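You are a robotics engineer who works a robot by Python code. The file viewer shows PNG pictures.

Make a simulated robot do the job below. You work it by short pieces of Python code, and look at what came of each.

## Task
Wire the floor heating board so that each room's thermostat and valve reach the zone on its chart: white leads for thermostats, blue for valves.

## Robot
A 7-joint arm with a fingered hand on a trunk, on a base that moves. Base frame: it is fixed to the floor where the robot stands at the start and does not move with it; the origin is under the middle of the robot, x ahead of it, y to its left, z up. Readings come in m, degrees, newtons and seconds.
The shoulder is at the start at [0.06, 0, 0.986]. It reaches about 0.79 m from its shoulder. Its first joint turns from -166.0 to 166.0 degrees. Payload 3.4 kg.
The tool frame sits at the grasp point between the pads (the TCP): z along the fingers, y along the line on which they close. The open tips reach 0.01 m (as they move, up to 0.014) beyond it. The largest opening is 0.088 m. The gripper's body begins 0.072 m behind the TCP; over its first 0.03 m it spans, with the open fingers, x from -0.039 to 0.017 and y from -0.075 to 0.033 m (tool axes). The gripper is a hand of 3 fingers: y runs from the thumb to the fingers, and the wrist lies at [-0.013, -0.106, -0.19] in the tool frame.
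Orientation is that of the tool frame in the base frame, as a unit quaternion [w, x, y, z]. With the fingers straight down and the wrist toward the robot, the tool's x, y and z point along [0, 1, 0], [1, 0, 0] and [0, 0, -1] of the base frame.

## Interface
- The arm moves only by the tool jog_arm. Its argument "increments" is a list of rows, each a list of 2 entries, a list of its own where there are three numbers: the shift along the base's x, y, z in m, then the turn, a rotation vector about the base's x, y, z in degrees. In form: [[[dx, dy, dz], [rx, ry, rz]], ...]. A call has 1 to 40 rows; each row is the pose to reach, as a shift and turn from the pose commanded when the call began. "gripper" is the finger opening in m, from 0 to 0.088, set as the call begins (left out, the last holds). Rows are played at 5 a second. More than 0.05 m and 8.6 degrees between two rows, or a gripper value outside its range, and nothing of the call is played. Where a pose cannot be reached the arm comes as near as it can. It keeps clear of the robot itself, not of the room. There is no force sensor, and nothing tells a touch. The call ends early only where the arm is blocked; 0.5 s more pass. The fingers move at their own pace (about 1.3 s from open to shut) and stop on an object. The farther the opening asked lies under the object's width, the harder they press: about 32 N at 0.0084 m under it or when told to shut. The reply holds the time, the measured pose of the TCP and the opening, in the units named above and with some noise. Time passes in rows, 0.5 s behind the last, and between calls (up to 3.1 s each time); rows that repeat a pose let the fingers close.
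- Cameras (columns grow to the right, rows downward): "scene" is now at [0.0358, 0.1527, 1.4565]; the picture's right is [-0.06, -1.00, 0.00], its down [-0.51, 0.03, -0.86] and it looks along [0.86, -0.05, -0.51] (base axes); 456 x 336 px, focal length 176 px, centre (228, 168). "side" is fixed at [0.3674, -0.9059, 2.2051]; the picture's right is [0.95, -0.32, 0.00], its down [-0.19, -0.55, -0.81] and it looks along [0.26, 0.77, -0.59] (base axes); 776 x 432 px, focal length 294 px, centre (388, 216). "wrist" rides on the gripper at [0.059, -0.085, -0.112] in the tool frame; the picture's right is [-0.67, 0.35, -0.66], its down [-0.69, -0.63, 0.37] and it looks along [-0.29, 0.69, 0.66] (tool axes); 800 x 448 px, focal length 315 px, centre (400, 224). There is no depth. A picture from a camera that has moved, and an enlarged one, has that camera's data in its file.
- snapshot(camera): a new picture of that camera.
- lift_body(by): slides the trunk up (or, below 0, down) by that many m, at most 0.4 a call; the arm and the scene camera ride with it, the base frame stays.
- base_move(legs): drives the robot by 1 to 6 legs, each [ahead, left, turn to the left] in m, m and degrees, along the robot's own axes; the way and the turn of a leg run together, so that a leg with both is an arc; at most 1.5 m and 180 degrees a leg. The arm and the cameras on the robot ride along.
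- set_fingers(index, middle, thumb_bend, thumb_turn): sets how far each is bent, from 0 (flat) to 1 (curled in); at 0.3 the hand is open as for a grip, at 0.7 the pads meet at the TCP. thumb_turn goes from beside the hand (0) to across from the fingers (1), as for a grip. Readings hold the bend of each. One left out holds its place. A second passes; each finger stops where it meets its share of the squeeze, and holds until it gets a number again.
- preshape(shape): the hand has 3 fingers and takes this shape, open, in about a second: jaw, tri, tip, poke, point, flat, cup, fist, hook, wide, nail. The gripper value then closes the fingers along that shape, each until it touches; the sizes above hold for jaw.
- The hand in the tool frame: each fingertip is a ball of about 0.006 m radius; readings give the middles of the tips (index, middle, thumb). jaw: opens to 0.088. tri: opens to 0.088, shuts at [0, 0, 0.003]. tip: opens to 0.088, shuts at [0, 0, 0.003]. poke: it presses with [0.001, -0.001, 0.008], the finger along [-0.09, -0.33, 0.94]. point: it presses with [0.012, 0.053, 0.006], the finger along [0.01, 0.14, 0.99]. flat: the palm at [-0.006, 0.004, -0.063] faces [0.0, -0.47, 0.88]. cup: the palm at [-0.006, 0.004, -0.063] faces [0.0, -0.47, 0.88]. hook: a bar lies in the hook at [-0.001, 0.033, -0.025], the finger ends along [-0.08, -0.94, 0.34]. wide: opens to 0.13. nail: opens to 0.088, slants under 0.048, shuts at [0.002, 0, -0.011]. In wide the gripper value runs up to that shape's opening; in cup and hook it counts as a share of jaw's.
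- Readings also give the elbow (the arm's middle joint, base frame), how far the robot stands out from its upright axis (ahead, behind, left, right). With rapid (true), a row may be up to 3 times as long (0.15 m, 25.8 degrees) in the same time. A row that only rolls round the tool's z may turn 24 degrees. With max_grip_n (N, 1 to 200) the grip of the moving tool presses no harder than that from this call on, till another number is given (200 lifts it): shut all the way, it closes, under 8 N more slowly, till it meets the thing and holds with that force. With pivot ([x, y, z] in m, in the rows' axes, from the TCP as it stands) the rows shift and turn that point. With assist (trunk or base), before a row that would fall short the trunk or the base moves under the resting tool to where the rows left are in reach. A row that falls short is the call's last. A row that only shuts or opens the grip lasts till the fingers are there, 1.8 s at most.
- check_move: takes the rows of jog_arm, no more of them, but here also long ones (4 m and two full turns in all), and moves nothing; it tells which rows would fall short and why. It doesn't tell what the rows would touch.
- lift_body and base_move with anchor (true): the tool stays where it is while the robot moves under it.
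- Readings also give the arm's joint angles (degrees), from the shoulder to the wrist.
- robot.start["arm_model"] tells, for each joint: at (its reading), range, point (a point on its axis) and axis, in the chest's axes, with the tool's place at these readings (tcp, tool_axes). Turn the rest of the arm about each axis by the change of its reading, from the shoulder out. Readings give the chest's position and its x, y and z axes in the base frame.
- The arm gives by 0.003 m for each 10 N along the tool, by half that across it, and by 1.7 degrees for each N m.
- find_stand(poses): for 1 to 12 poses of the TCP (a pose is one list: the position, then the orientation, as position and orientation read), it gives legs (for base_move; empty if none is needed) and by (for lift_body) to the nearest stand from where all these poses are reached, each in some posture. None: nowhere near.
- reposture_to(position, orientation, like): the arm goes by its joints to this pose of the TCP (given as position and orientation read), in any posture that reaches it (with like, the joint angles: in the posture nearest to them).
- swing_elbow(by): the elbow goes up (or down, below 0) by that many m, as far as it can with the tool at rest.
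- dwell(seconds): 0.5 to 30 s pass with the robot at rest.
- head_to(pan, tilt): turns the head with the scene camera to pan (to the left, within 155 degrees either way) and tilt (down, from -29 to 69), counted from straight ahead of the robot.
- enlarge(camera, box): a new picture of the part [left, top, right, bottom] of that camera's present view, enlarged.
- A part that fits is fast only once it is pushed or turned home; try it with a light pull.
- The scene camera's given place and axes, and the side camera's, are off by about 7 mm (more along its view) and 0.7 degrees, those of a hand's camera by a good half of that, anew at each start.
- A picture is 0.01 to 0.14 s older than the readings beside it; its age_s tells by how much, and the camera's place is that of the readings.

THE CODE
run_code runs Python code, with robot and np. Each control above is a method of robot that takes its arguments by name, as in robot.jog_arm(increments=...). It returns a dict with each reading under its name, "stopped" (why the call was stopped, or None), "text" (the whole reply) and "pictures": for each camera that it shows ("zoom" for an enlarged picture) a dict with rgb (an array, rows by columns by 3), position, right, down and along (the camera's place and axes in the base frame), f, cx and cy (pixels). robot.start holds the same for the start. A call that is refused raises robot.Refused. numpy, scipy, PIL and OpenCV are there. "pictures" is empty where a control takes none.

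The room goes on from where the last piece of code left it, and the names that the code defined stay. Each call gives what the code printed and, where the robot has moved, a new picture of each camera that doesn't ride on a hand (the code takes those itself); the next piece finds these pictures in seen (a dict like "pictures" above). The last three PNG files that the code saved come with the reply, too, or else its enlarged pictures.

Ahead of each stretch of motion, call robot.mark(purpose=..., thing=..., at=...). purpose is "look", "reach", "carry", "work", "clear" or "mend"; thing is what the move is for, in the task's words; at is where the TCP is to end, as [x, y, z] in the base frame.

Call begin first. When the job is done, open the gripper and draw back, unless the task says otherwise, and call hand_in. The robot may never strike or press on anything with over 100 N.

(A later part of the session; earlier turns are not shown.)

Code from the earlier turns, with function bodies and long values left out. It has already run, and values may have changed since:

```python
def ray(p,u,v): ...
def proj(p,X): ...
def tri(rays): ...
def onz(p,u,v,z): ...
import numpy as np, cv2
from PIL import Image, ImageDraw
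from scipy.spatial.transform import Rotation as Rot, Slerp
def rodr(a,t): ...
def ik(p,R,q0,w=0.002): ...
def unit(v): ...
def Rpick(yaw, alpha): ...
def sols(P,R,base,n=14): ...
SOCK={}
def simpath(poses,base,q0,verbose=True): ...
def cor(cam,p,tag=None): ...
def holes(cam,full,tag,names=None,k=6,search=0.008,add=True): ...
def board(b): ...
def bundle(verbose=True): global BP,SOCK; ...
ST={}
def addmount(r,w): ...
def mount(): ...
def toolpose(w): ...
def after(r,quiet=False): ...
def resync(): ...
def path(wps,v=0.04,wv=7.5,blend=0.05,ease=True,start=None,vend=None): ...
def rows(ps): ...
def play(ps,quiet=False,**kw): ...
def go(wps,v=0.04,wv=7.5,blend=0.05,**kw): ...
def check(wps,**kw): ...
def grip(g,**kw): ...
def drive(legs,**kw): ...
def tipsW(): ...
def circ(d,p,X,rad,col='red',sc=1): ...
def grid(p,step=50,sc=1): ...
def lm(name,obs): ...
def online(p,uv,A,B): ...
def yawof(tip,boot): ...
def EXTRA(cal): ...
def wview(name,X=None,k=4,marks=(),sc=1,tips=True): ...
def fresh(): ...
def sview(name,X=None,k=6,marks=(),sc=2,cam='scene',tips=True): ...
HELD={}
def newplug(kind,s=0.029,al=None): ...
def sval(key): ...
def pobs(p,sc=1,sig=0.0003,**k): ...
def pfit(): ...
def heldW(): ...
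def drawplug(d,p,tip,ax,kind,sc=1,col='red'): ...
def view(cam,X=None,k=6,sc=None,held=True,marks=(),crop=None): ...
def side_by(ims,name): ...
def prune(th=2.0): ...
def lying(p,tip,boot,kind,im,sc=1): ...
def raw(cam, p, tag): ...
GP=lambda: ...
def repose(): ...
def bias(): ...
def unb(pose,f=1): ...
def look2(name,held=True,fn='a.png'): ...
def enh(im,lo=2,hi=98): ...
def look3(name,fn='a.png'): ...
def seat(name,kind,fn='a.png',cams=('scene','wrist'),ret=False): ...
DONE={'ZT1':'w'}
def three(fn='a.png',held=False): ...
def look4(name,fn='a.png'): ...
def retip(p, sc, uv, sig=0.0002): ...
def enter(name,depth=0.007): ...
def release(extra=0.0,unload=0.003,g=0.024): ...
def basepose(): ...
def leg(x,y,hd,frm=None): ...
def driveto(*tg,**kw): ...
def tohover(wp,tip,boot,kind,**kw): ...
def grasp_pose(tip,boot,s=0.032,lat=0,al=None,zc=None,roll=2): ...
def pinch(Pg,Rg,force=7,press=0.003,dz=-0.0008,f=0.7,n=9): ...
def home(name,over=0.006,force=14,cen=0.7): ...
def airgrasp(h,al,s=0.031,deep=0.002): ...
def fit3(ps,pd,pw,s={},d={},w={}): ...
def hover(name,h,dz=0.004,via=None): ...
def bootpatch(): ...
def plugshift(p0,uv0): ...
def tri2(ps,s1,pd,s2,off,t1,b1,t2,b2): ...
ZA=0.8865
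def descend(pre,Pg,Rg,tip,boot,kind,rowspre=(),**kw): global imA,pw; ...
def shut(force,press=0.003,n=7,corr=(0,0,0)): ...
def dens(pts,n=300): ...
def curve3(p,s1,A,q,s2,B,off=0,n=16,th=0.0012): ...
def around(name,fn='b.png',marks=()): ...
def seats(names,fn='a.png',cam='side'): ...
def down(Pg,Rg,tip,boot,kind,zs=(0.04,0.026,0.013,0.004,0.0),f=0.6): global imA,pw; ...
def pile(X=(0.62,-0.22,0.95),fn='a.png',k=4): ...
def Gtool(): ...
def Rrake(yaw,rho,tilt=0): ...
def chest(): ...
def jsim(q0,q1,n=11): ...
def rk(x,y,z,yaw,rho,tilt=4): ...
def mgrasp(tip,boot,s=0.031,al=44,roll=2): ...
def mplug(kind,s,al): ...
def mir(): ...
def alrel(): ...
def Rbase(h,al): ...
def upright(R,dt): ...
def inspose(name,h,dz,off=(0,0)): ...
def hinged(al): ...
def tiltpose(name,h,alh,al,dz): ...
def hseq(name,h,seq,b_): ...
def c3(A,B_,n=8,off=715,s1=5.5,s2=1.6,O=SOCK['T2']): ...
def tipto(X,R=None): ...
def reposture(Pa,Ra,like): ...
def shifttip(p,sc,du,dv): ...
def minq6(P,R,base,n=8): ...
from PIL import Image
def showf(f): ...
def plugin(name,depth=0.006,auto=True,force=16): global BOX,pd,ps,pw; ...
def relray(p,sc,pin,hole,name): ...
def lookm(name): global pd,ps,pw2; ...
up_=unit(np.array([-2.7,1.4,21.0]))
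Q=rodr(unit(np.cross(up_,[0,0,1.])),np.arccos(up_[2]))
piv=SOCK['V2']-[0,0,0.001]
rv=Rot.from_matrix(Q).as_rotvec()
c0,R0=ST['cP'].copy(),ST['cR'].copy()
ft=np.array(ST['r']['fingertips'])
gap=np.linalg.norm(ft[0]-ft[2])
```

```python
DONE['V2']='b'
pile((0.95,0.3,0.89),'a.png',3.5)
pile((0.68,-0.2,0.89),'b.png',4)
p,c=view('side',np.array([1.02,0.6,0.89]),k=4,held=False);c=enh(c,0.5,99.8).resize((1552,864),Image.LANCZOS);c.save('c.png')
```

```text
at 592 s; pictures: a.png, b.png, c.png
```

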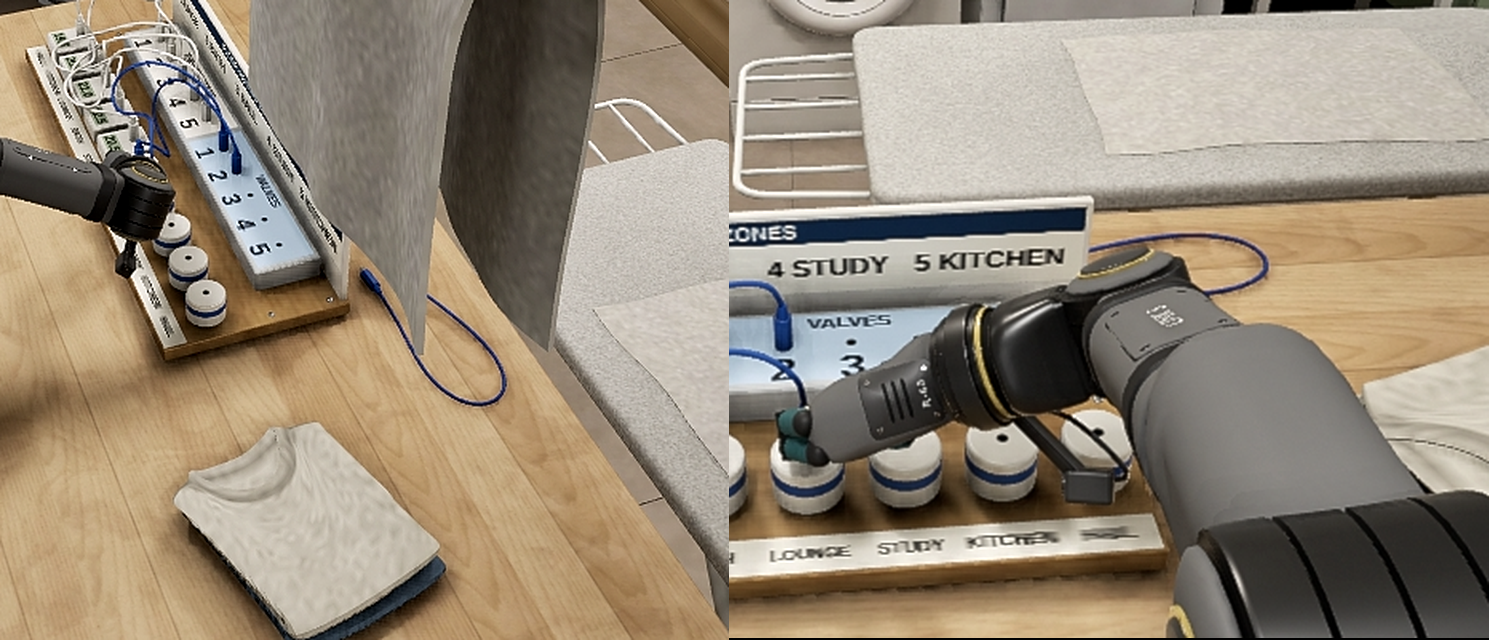

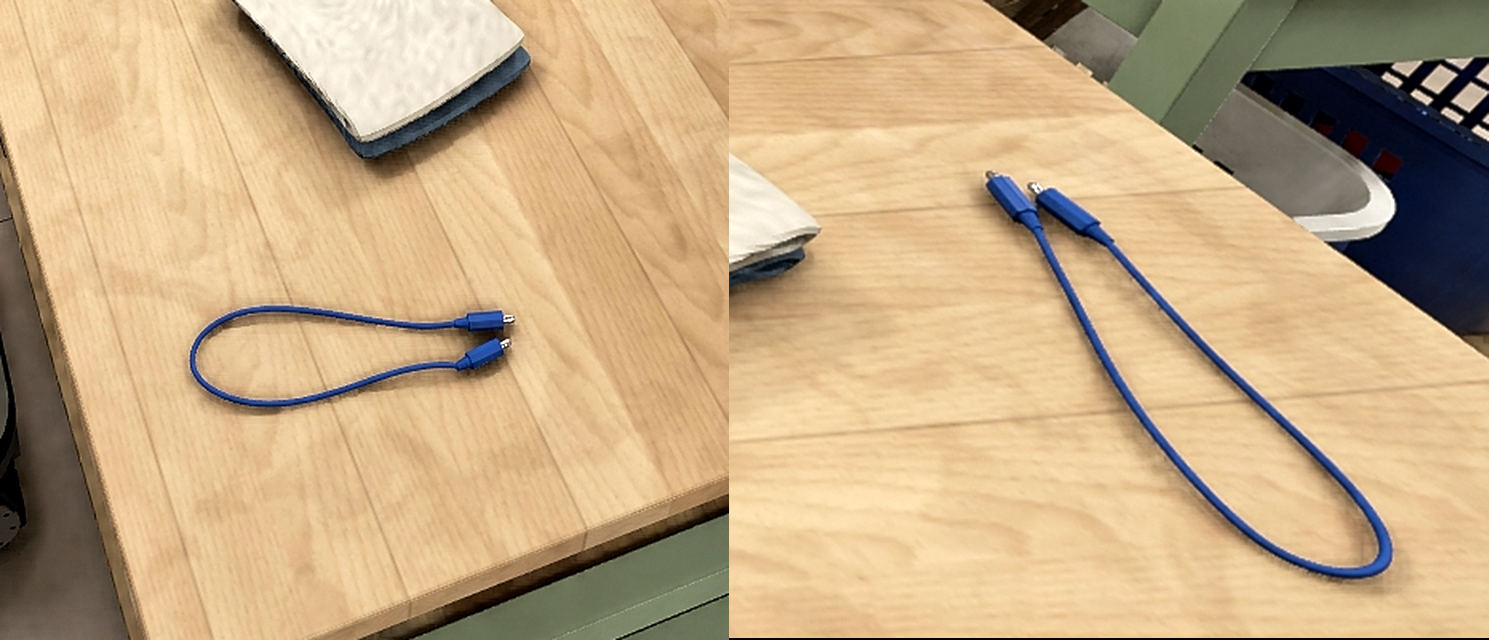

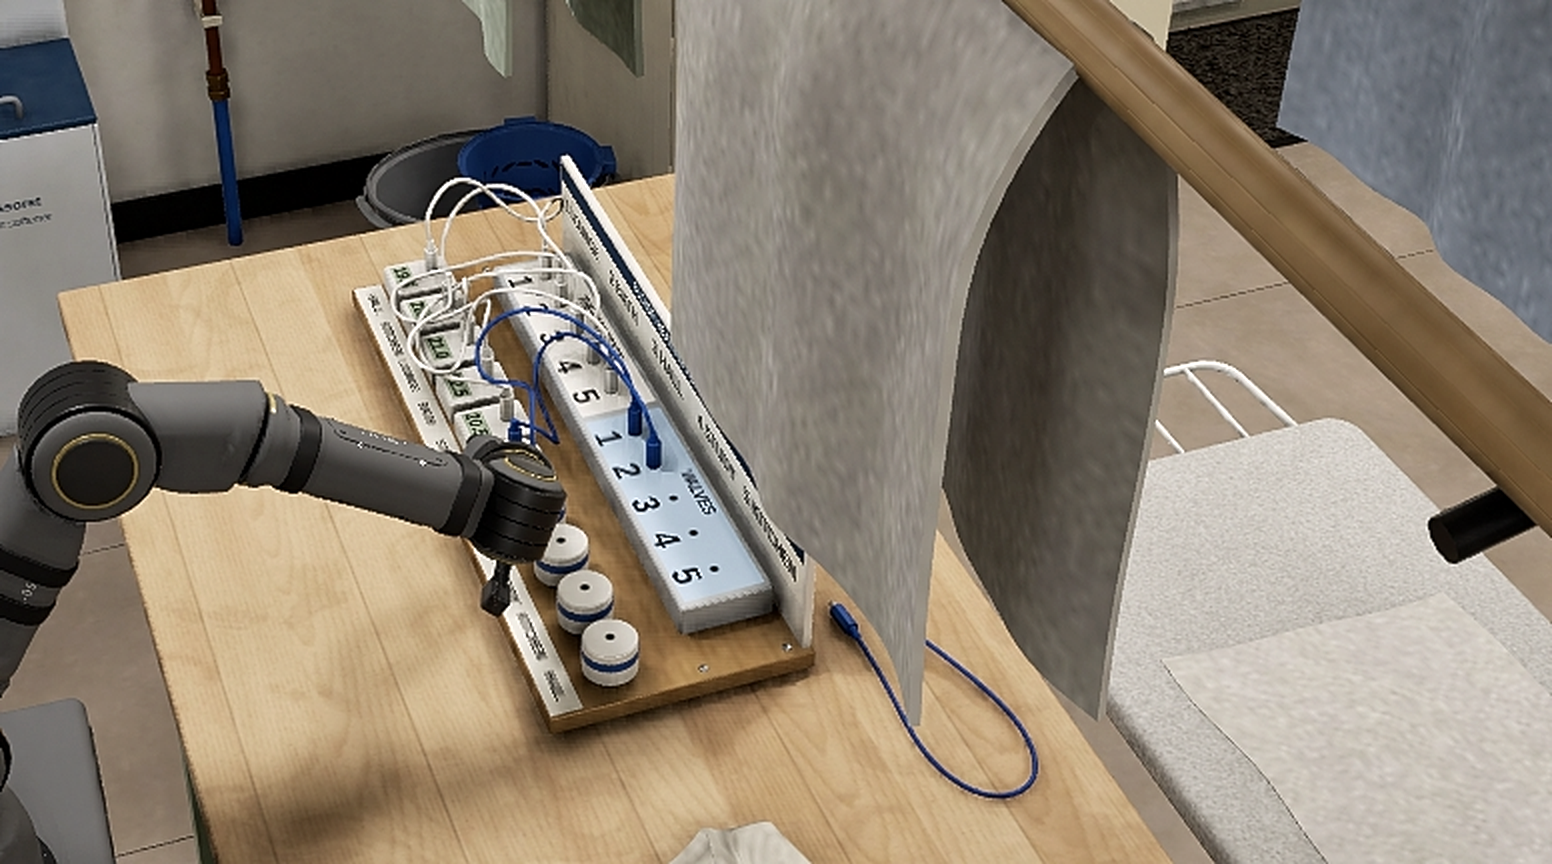

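```python
print(ST['r']['stands out'],ST['r']['trunk travel left (down, up)'],ST['r']['head pan, tilt'],basepose())
def floorgrid(p,im,sc=1,xs=np.arange(-0.2,1.81,0.2),ys=np.arange(0.8,2.21,0.2),z=0.0):
    d=ImageDraw.Draw(im)
    for x in xs:
        for y in ys:
            X=np.array([x,y,z])
            if (X-np.array(p['position']))@np.array(p['along'])<0.2: continue
            u,v=proj(p,X);u*=sc;v*=sc;d.line([u-3,v,u+3,v],fill='red');d.line([u,v-3,u,v+3],fill='red');d.text((u+3,v+1),'%.1f,%.1f'%(x,y),fill='yellow')
p,c=view('side',np.array([0.7,1.5,0.2]),k=3,held=False);c=enh(c,0.5,99.8).resize((1552,864),Image.LANCZOS);floorgrid(p,c,2);c.save('c.png')
p,c=view('scene',np.array([1.1,1.4,0.2]),k=2.2,held=False);c=enh(c,0.5,99.8).resize((1368,1008),Image.LANCZOS);floorgrid(p,c,3);c.save('a.png')
```

```text
[0.576, 0.256, 0.256, 0.255] [-0.458, 0.132] [-3.2, 30.6] (np.float64(0.2141759033397928), np.float64(0.3568152167555879), np.float64(-1.0997152685188671))
at 592 s; pictures: c.png, a.png
```

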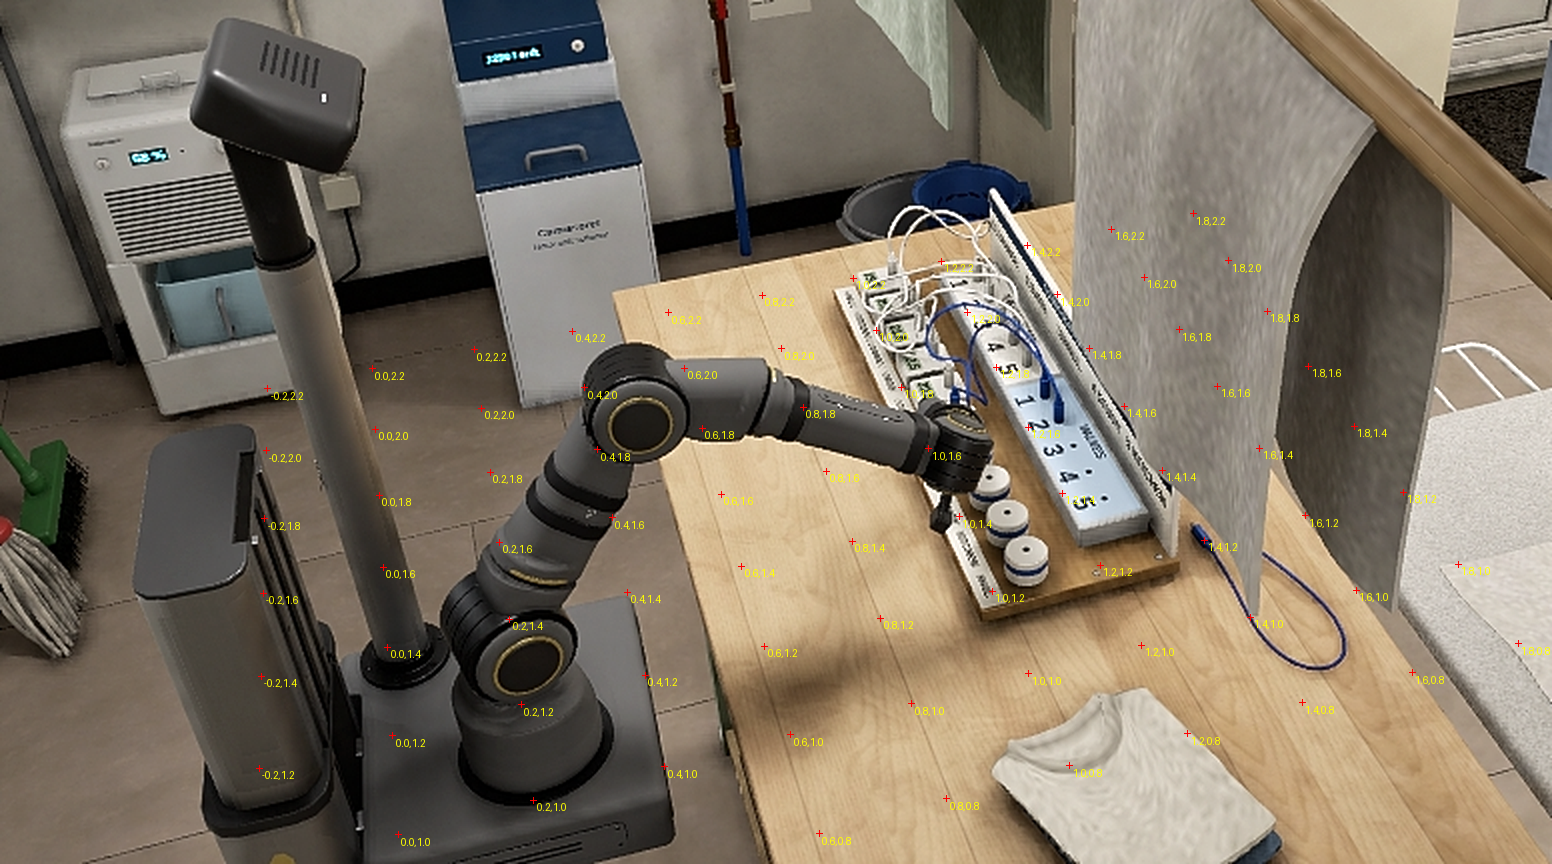

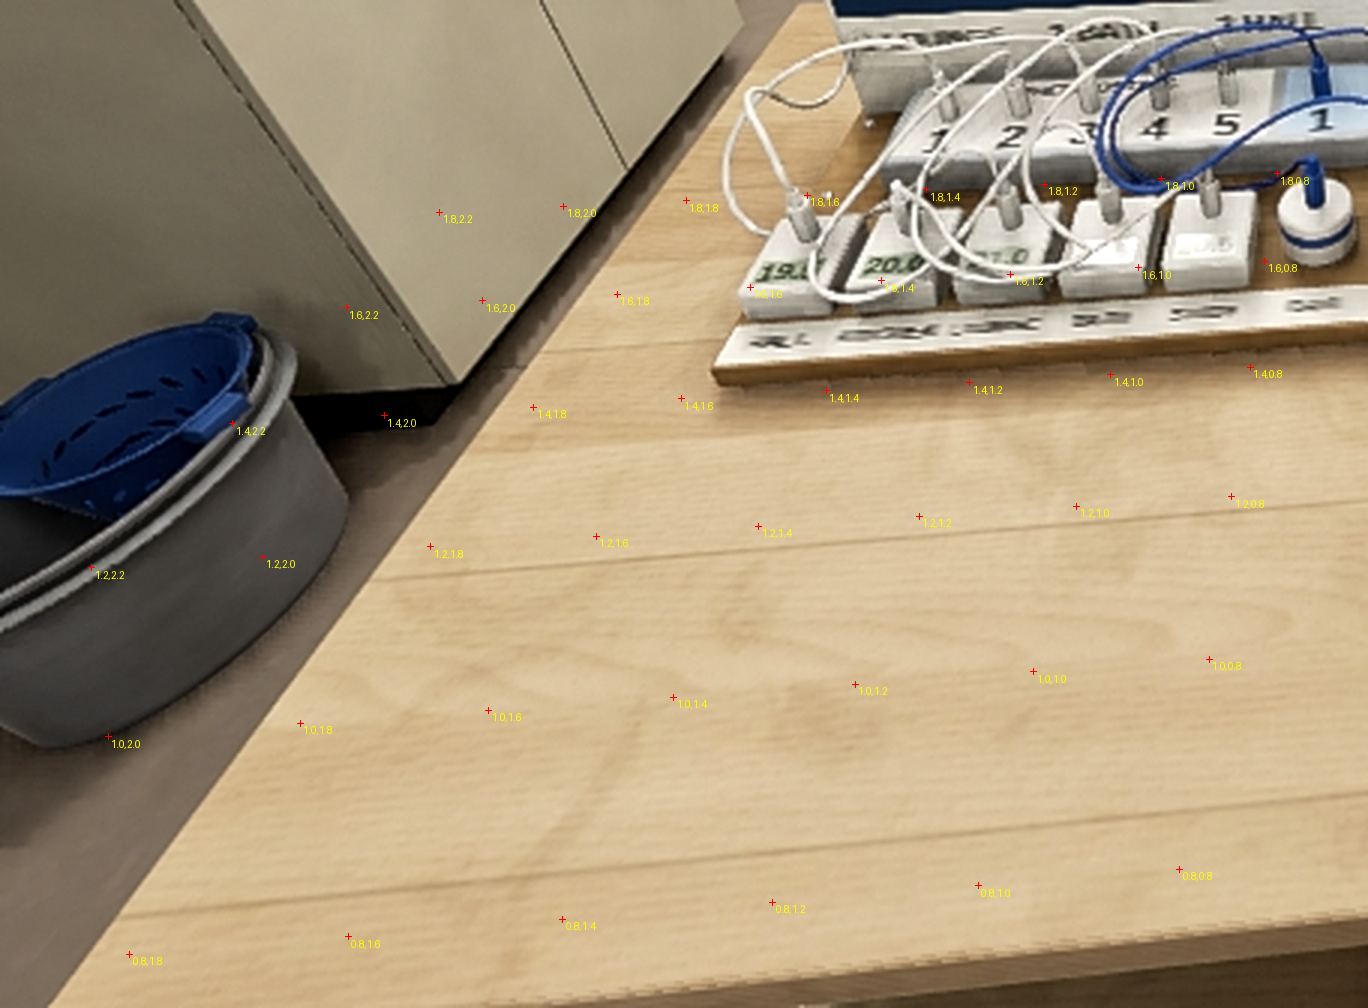

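```python
pS=cor('side',seen['side']) if False else None
p,c=view('side',np.array([0.8,0.3,1.75]),k=2.2,held=False);c=enh(c,0.5,99.8).resize((1552,864),Image.LANCZOS);c.save('c.png');pS=p
p,c=view('scene',np.array([1.2,-0.2,1.6]),k=2.0,held=False);c=enh(c,0.5,99.8).resize((912,672),Image.LANCZOS);c.save('a.png');pC=p
```

```text
at 592 s; pictures: c.png, a.png
```

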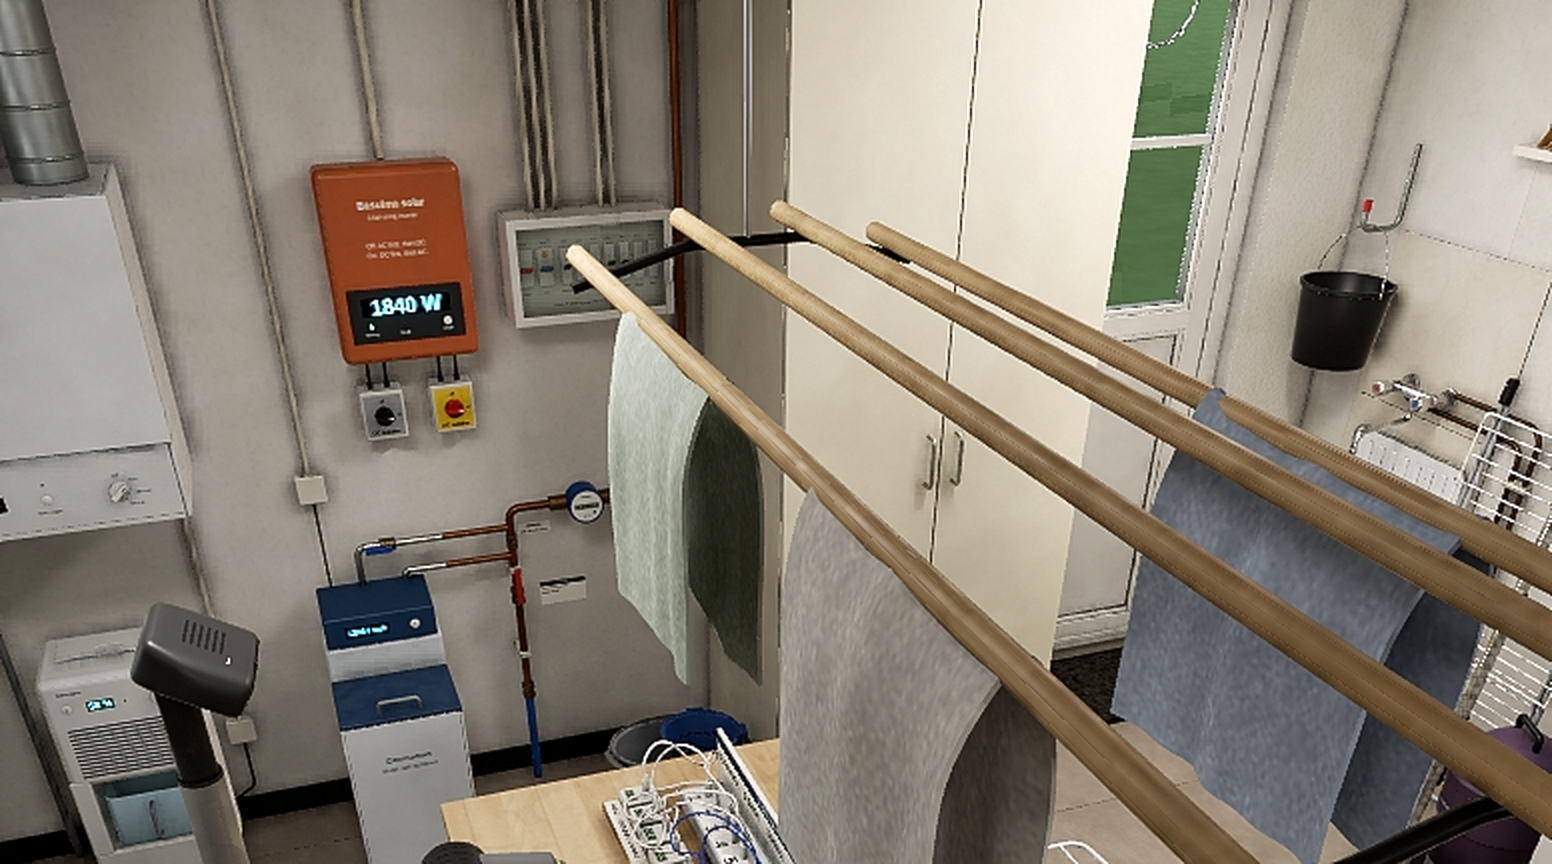

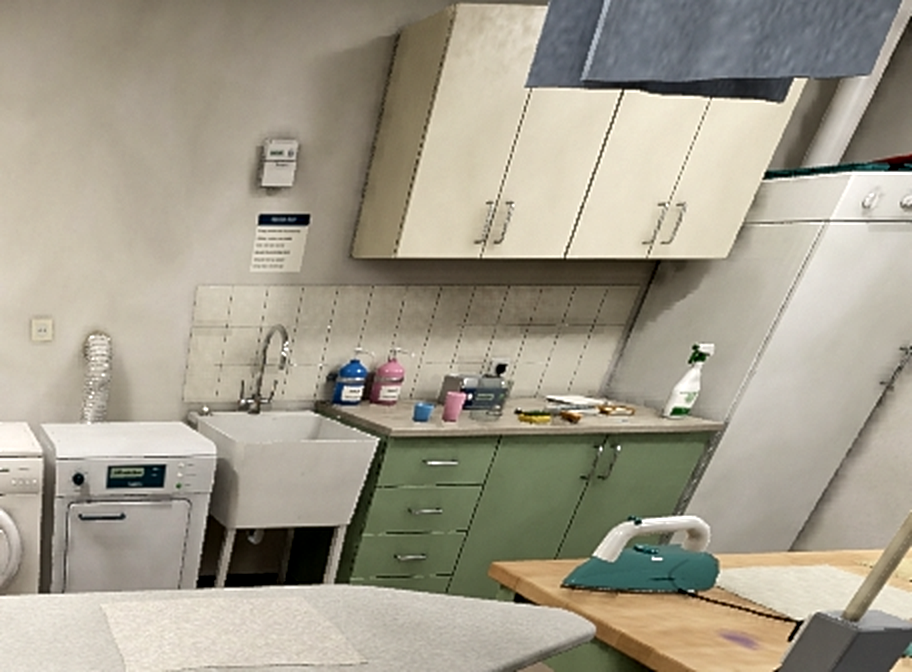

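```python
A,e=tri([ray(pS,1112/2,712/2),ray(pC,582/2,80/2)]);print('blue near-left corner',A,e)
for zr in (1.9,1.95,2.0):
    print(zr,'rail1 end',onz(pS,573/2,255/2,zr),'green',onz(pS,628/2,315/2,zr),onz(pS,712/2,395/2,zr),'grey',onz(pS,812/2,490/2,zr),onz(pS,1000/2,680/2,zr),'blue',onz(pS,1215/2,392/2,zr),'rail4 end',onz(pS,875/2,232/2,zr))
for zb in (1.5,1.55,1.6,1.65): print(zb,'green bottom',onz(pS,620/2,590/2,zb),onz(pS,686/2,684/2,zb))
```

```text
blue near-left corner [ 1.0068 -0.0421  1.5798] [np.float64(6.948228119967984e-05), np.float64(6.948228119980617e-05)]
1.9 rail1 end [0.6349 0.438  1.9   ] green [0.6327 0.2111 1.9   ] [ 0.6377 -0.0118  1.9   ] grey [ 0.6422 -0.2008  1.9   ] [ 0.6426 -0.4426  1.9   ] blue [ 0.9827 -0.1221  1.9   ] rail4 end [0.9561 0.4358 1.9   ]
1.95 rail1 end [0.5903 0.2158 1.95  ] green [0.5884 0.0267 1.95  ] [ 0.5926 -0.1592  1.95  ] grey [ 0.5963 -0.3168  1.95  ] [ 0.5967 -0.5184  1.95  ] blue [ 0.8802 -0.2512  1.95  ] rail4 end [0.858 0.214 1.95 ]
2.0 rail1 end [ 0.5456 -0.0064  2.    ] green [ 0.5441 -0.1578  2.    ] [ 0.5475 -0.3066  2.    ] grey [ 0.5504 -0.4328  2.    ] [ 0.5507 -0.5942  2.    ] blue [ 0.7778 -0.3803  2.    ] rail4 end [ 0.76   -0.0078  2.    ]
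1.5 green bottom [0.6755 0.5067 1.5   ] [0.6876 0.2643 1.5   ]
1.55 green bottom [0.6535 0.4064 1.55  ] [0.6647 0.1813 1.55  ]
1.6 green bottom [0.6314 0.3061 1.6   ] [0.6417 0.0983 1.6   ]
1.65 green bottom [0.6093 0.2058 1.65  ] [0.6188 0.0154 1.65  ]
at 592 s; pictures: none, as the robot has not moved
```

```python
BS=(0.93,1.28,0.985,-90)
t5=np.array([1.02,0.81,ZA]);b5=np.array([1.02,0.764,ZA])
Pg,Rg=grasp_pose(t5,b5,s=0.025,al=10,roll=0)
S_=[s for s in sols(Pg,Rg,BS,n=30) if s[0][1]>0 and abs(s[0][0])<100]
for s in S_: print(s)
route=[('lift',Pg+[0,0.03,0.17],Rpick(100,15)),('c1',np.array([1.0,0.99,1.08]),Rpick(140,20)),('c2',np.array([0.80,1.0,1.08]),Rpick(180,25)),('c3',np.array([0.62,0.95,1.06]),Rpick(210,25)),('c4',np.array([0.60,0.8,0.97]),Rpick(225,25)),('set',np.array([0.585,0.67,0.89]),Rpick(230,20))]
for s in S_[:4]:
    print('from',s[0]);simpath(route,BS,s[0])
print(ST['r']['joint angles'])
```

```text
([-62, 64, -74, 72, 23, 91, 83], [1.12, 1.08, 1.09])
([13, 60, 68, 72, 108, -115, -47], [0.91, 0.99, 1.11])
([-46, 45, -36, 72, -9, 88, 102], [1.06, 1.06, 1.15])
([-39, 42, -24, 72, 164, -89, -73], [1.04, 1.06, 1.16])
([-44, 44, -34, 72, -10, 88, 103], [1.06, 1.06, 1.15])
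([-26, 40, -4, 72, -28, 92, 114], [1.01, 1.04, 1.16])
([-63, 73, -86, 72, -146, -94, -104], [1.14, 1.08, 1.06])
([-42, 43, -30, 72, -13, 89, 105], [1.05, 1.06, 1.15])
([-33, 41, -16, 72, -21, 90, 110], [1.03, 1.05, 1.16])
([-46, 45, -37, 72, -8, 88, 102], [1.06, 1.06, 1.15])
([6, 49, 48, 72, -58, 106, 129], [0.93, 1.01, 1.14])
([-60, 59, -68, 72, 16, 89, 87], [1.11, 1.08, 1.11])
([-63, 78, -92, 72, 41, 97, 73], [1.14, 1.07, 1.04])
([5, 49, 47, 72, -57, 105, 128], [0.94, 1.01, 1.14])
([-63, 77, -92, 72, 40, 97, 73], [1.14, 1.07, 1.04])
([0, 46, 38, 72, 129, -102, -54], [0.95, 1.01, 1.15])
([-16, 40, 11, 72, -36, 95, 118], [0.99, 1.03, 1.16])
from [-62, 64, -74, 72, 23, 91, 83]
  lift       [-61  48 -78  57   8 108  67] err 0.000 elbow [1.09 1.09 1.15]
  c1         [-142   45 -131  112   -6   85   39] err 0.000 elbow [1.05 1.33 1.19]
  c2         [ -78   66 -147  132   58   82  -87] err 0.052 elbow [1.15 1.15 1.12]
  c3         [ -33   12 -106  101   56   75 -122] err 0.015 elbow [0.93 1.16 1.24]
  c4         [  15   39  -54   77   76   79 -131] err 0.000 elbow [0.86 1.05 1.18]
  set        [  38   78  -43   10   82   81 -103] err 0.023 elbow [0.75 1.03 1.02]
from [13, 60, 68, 72, 108, -115, -47]
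  lift       [ -12   31   22   57  135 -115  -83] err 0.012 elbow [0.98 1.06 1.19]
  c1         [ -12  -23   24  112  148  -95 -113] err 0.000 elbow [0.93 1.29 1.24]
  c2         [ -43  -64  -25  131  123  -81 -168] err 0.000 elbow [0.77 1.37 1.13]
  c3         [ -74  -84  -40  102  100  -93 -172] err 0.158 elbow [0.68 1.27 1.04]
  c4         [ -96  -84  -54   74   98  -81 -172] err 0.247 elbow [0.68 1.17 1.03]
  set        [-135  -80  -52    4   95  -84 -172] err 0.356 elbow [0.77 1.02 1.05]
from [-46, 45, -36, 72, -9, 88, 102]
  lift       [-48  34 -41  57 -16 109  81] err 0.000 elbow [1.04 1.09 1.19]
  c1         [-78 -23 -25 112 -47 108  83] err 0.000 elbow [0.86 1.22 1.24]
  c2         [-54 -69 -26 131 -64  89  16] err 0.000 elbow [0.73 1.34 1.11]
  c3         [-55 -71 -58 101 -53  74 -50] err 0.000 elbow [0.72 1.33 1.09]
  c4         [-85 -68 -85  77 -45  62 -73] err 0.000 elbow [0.69 1.21 1.09]
  set        [-133  -81 -100   10  -41   78  -95] err 0.023 elbow [0.76 1.02 1.02]
from [-39, 42, -24, 72, 164, -89, -73]
  lift       [ -28   30   -4   57  147 -113  -89] err 0.000 elbow [1.   1.08 1.19]
  c1         [ -38  -20    5  112  142  -99 -107] err 0.000 elbow [0.9  1.27 1.24]
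  c2         [ -50  -67  -26  131  118  -86 -165] err 0.000 elbow [0.75 1.36 1.11]
  c3         [ -74  -84  -40  102  100  -93 -172] err 0.158 elbow [0.68 1.27 1.04]
  c4         [ -96  -84  -54   74   98  -81 -172] err 0.247 elbow [0.68 1.17 1.03]
  set        [-135  -80  -52    4   95  -84 -172] err 0.356 elbow [0.77 1.02 1.05]
[-16.1, 28.6, -18.7, 91.9, -100.8, -70.0, 10.6]
at 592 s; pictures: none, as the robot has not moved
```

```python
BS=(0.95,1.28,0.985,-90)
Pg,Rg=grasp_pose(t5,b5,s=0.025,al=10,roll=0)
def ikb(P,R,BS,q0):
    Rb=rodr([0,0,1],np.radians(BS[3]));return ik(Rb.T@(np.array(P)-np.array(BS[:3])),Rb.T@R,np.array(q0,float),w=1e-4)
q0,e=ikb(Pg,Rg,BS,[-30,41,-10,72,-25,90,112]);print(np.round(q0),e)
q,_=simpath([('lift',Pg+[0,0.04,0.12],Rpick(100,10)),('c1',np.array([1.02,0.985,1.06]),Rpick(135,20))],BS,q0)
BS2=(0.55,1.28,0.985,-90)
simpath([('c1',np.array([0.62,0.985,1.06]),Rpick(135,20)),('c3',np.array([0.58,0.88,1.03]),Rpick(190,25)),('c4',np.array([0.575,0.75,0.96]),Rpick(230,25)),('set',np.array([0.575,0.64,0.89]),Rpick(245,20))],BS2,q)
print('travel')
qn=np.array(ST['r']['joint angles'],float)
HELD.clear();pre,back=release(unload=0.004)
ch=np.array(ST['r']['chest position']);b0=basepose();B=(ch[0],ch[1],ch[2],b0[2])
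up=(back[0]+[-0.05,-0.03,0.07],back[1])
q1,_=simpath([('back',*back),('up',*up)],B,qn)
Ph=Pg+[0,0.05,0.22]
qh,e=ikb(Ph,Rpick(90,0),BS,[-30,30,-10,72,-25,90,112]);print(np.round(qh),e)
jsim(q1,qh,11)
```

```text
[-28.  39. -11.  75. -25.  89. 111.] 7.986806887497814e-09
  lift       [-34  20 -13  80 -30  97  99] err 0.000 elbow [1.01 1.11 1.22]
  c1         [-45 -17  -2 114 -39 100  81] err 0.000 elbow [0.92 1.25 1.24]
  c1         [-44 -17  -1 114 -39 100  80] err 0.000 elbow [0.52 1.25 1.24]
  c3         [-46 -26 -20 126 -49  54  28] err 0.000 elbow [0.48 1.27 1.23]
  c4         [-105  -20  -97  111  -14   24  -48] err 0.000 elbow [0.47 1.16 1.23]
  set        [-137  -58 -114   75  -32   41  -62] err 0.000 elbow [0.42 1.03 1.11]
travel
  back       [ -16   21  -21   96 -105  -72   14] err 0.000 elbow [0.39 0.38 1.22]
  up         [ -16    6  -24  101 -113  -77   22] err 0.000 elbow [0.33 0.36 1.24]
[-33.  17. -11.  66. -33. 110. 104.] 2.4189028951535536e-08
0.0 [0.7  0.48 1.06] cam [0.63 0.35 1.08] wrist [0.64 0.31 1.19]
0.1 [0.77 0.48 1.09] cam [0.66 0.37 1.1 ] wrist [0.65 0.33 1.2 ]
0.2 [0.82 0.46 1.13] cam [0.68 0.4  1.12] wrist [0.65 0.35 1.21]
0.3 [0.85 0.44 1.16] cam [0.7  0.43 1.14] wrist [0.66 0.37 1.22]
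0.4 [0.87 0.41 1.18] cam [0.72 0.45 1.16] wrist [0.66 0.4  1.23]
0.5 [0.87 0.39 1.18] cam [0.74 0.47 1.19] wrist [0.66 0.42 1.25]
0.6 [0.85 0.37 1.18] cam [0.75 0.48 1.21] wrist [0.66 0.44 1.26]
0.7 [0.82 0.36 1.16] cam [0.76 0.49 1.22] wrist [0.66 0.46 1.27]
0.8 [0.78 0.37 1.13] cam [0.75 0.49 1.23] wrist [0.66 0.48 1.28]
0.9 [0.72 0.39 1.12] cam [0.74 0.49 1.23] wrist [0.65 0.5  1.29]
1.0 [0.66 0.42 1.11] cam [0.72 0.5  1.22] wrist [0.65 0.52 1.3 ]
at 592 s; pictures: none, as the robot has not moved
```

```python
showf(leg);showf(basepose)
ps_=pre+path([back,up],start=pre[-1],blend=0.02)
r=robot.check_move(increments=rows(ps_[:40]));print(len(ps_),r['text'][:60])
robot.mark(purpose='clear',thing='blue lead',at=up[0].tolist())
play(ps_,gripper=0.023)
seats(['V1','V2','ZV1','ZV2'],'a.png','scene')
```

```text
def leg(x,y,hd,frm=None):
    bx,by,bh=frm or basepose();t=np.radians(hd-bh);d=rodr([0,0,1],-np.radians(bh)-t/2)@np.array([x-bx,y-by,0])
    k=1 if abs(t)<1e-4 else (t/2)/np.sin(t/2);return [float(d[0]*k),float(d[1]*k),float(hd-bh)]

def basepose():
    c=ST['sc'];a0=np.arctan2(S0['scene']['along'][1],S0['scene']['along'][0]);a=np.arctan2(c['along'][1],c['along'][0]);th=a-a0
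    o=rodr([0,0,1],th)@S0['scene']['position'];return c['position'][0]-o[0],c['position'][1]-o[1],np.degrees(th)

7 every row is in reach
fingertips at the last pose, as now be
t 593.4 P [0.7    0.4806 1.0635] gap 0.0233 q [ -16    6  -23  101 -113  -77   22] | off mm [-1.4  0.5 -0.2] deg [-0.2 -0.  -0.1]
at 593 s; pictures: scene, side, a.png
```

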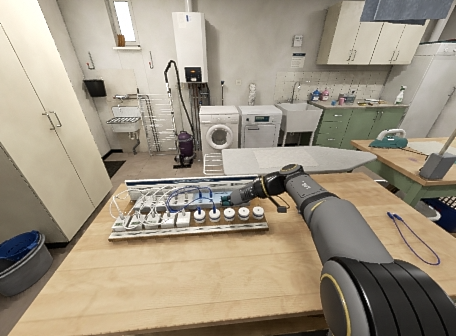

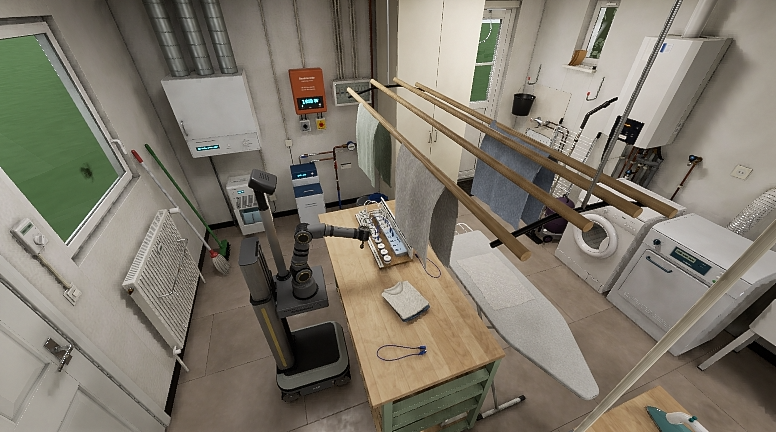

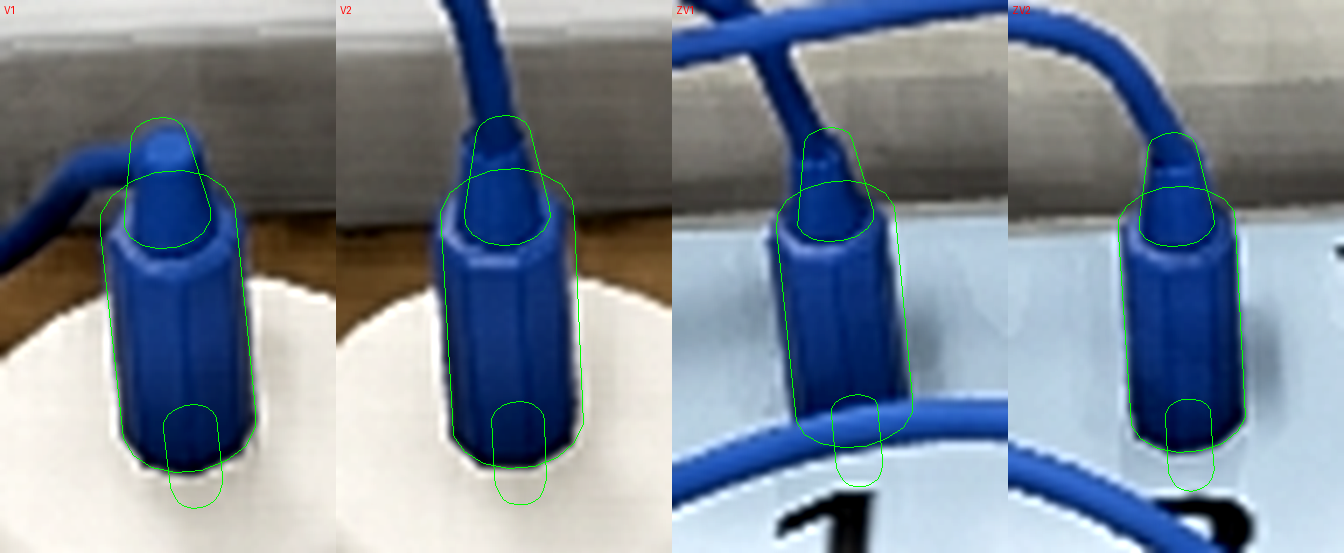

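```python
def rebase(P,R,frm,to):
    Ra=rodr([0,0,1],np.radians(frm[2]));Rb_=rodr([0,0,1],np.radians(to[2]));Q=Rb_@Ra.T
    return np.array([to[0],to[1],0])+Q@(np.array(P)-np.array([frm[0],frm[1],0])),Q@R
STAND=(0.95,1.29,-90)
Pt,Rt=rebase(np.array([1.02,0.84,1.13]),Rpick(90,0),STAND,basepose())
ch=np.array(ST['r']['chest position']);b0=basepose();B=(ch[0],ch[1],ch[2],b0[2])
qh,e=ikb(Pt,Rt,B,[-33,17,-11,66,-33,110,104]);print(np.round(qh),e,Pt)
robot.mark(purpose='reach',thing='blue lead',at=[1.02,0.785,0.887])
if e<1e-3 and reposture(Pt,Rt,qh):
    driveto((0.10,0.85,0),(0.50,1.44,-90),STAND)
    print(ST['r']['text'][:200])
    p,a=view('scene',np.array([0.98,0.75,0.89]),k=2.5,held=False);enh(a,0.5,99.8).resize((1368,1008),Image.LANCZOS).save('a.png')
    Image.fromarray(ST['w']['rgb']).resize((1600,896),Image.LANCZOS).save('b.png')
```

```text
[-32.  21. -11.  57. -33. 114. 100.] 4.184699167795272e-08 [0.666  0.4182 1.13  ]
t 597.3 P [0.6659 0.419  1.1308] gap 0.0232 q [-31  20  -9  57 -34 114 101]
[-0.0002  0.0008  0.0008]
t 610.8 P [1.0038 0.8367 1.1301] gap 0.0232 q [-31  20  -9  57 -34 114 101]
STOPPED stopped in leg 3: the robot was blocked (the scanner: something stands in the base's way); the commanded pose is now the measured one
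base [  0.9314   1.2848 -89.6879]
time_s: 610.8
position: [1.0036, 0.8358, 1.1312]
orientation: [-0.001, 0.709, -0.705, 0.001]
finger_gap: 0.0232
shape: tip
bend: [0.58, 0.93, 0.59, 1.0]
fingertips: [[0.0002, 0.019, 0.0033], [-0.0066,
at 611 s; pictures: scene, side, a.png, b.png
```

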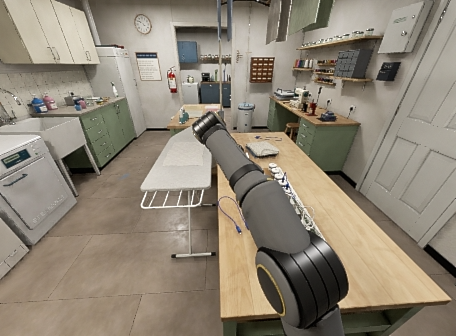

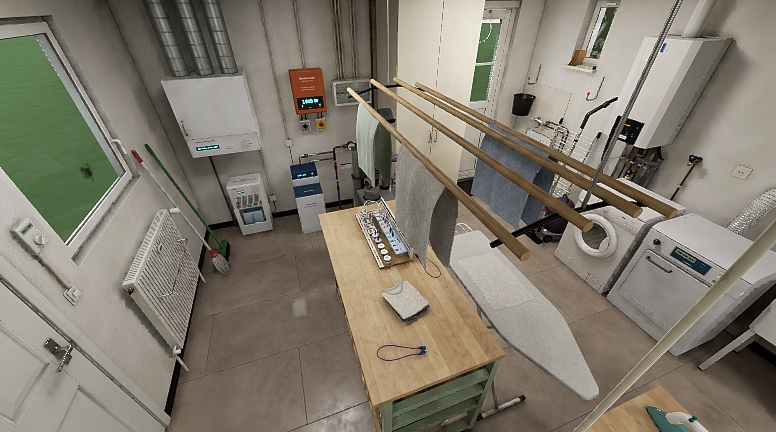

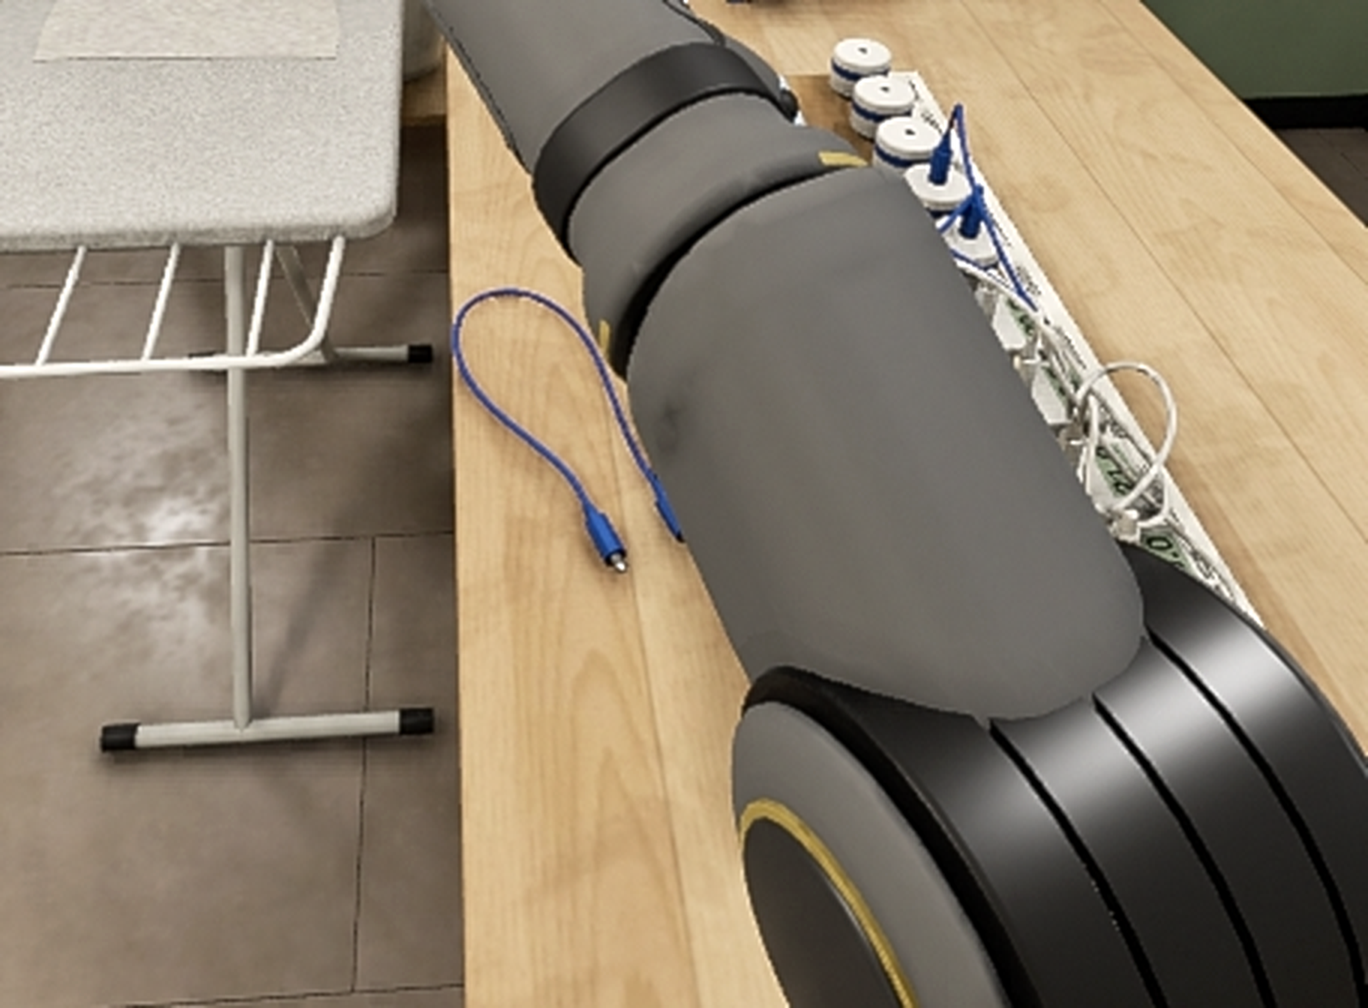

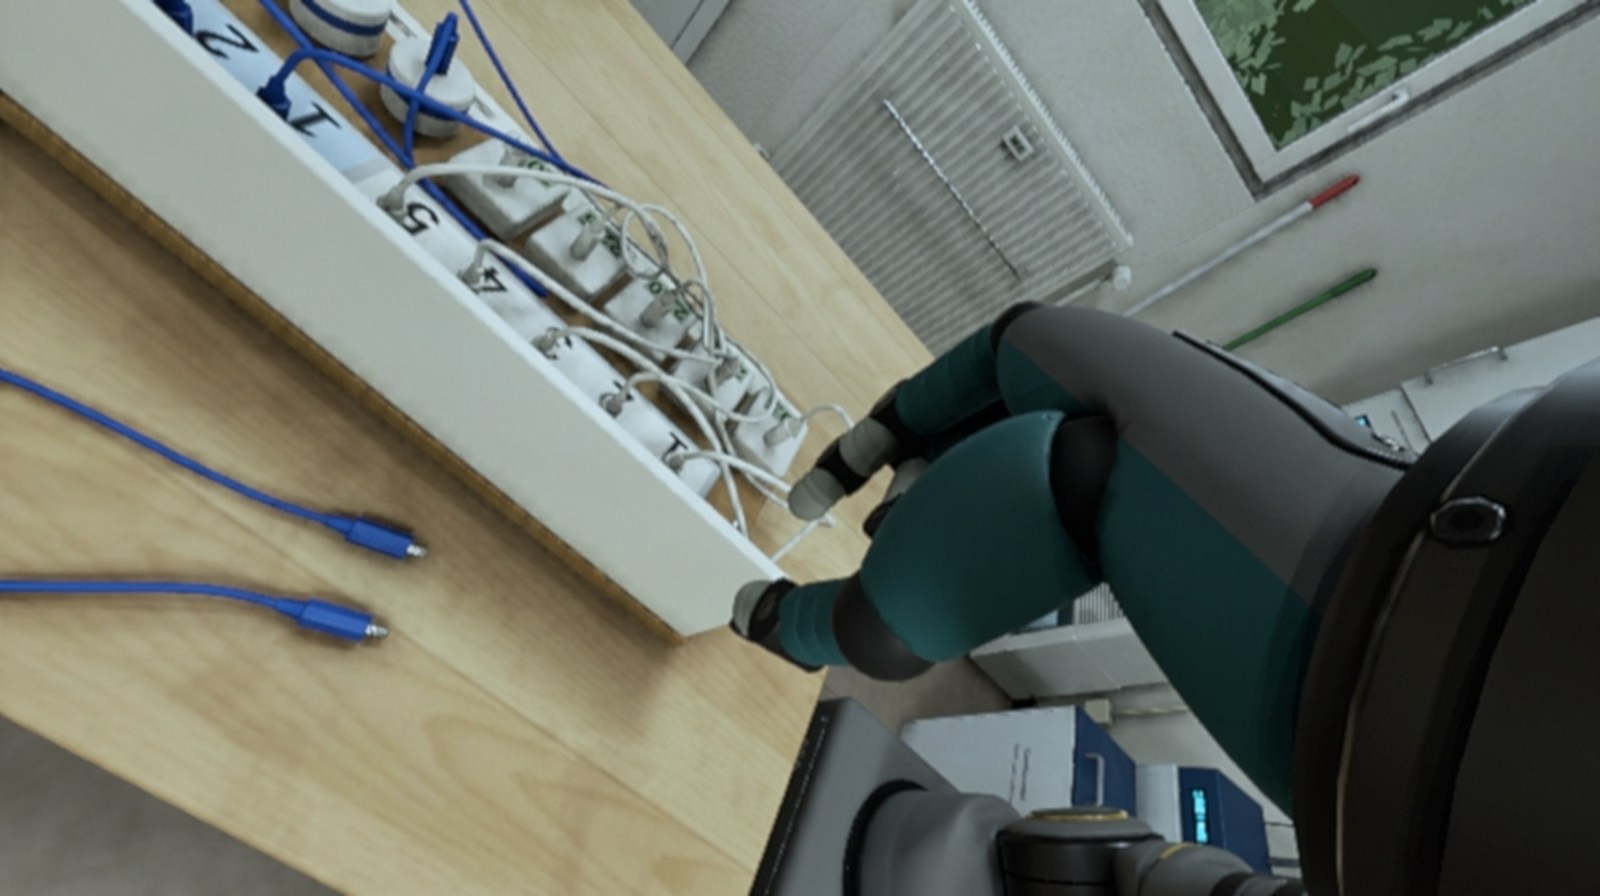

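```python
X=np.array([1.01,0.775,ZA])
ps,a=view('scene',X,crop=(120,112),sc=5,held=False);pw,b=view('wrist',X,k=3,held=False,sc=1.25)
side_by([enh(a,1,99.5),b],'a.png')
pw3,c=view('wrist',np.array([0.86,0.85,0.95]),k=2,held=False,sc=2,marks=[SOCK[n]+[0,0,0.035] for n in ('ZT1','ZT2','ZT3','ZT4','T1','T2','T3')]);c.save('b.png')
```

```text
at 611 s; pictures: a.png, b.png
```

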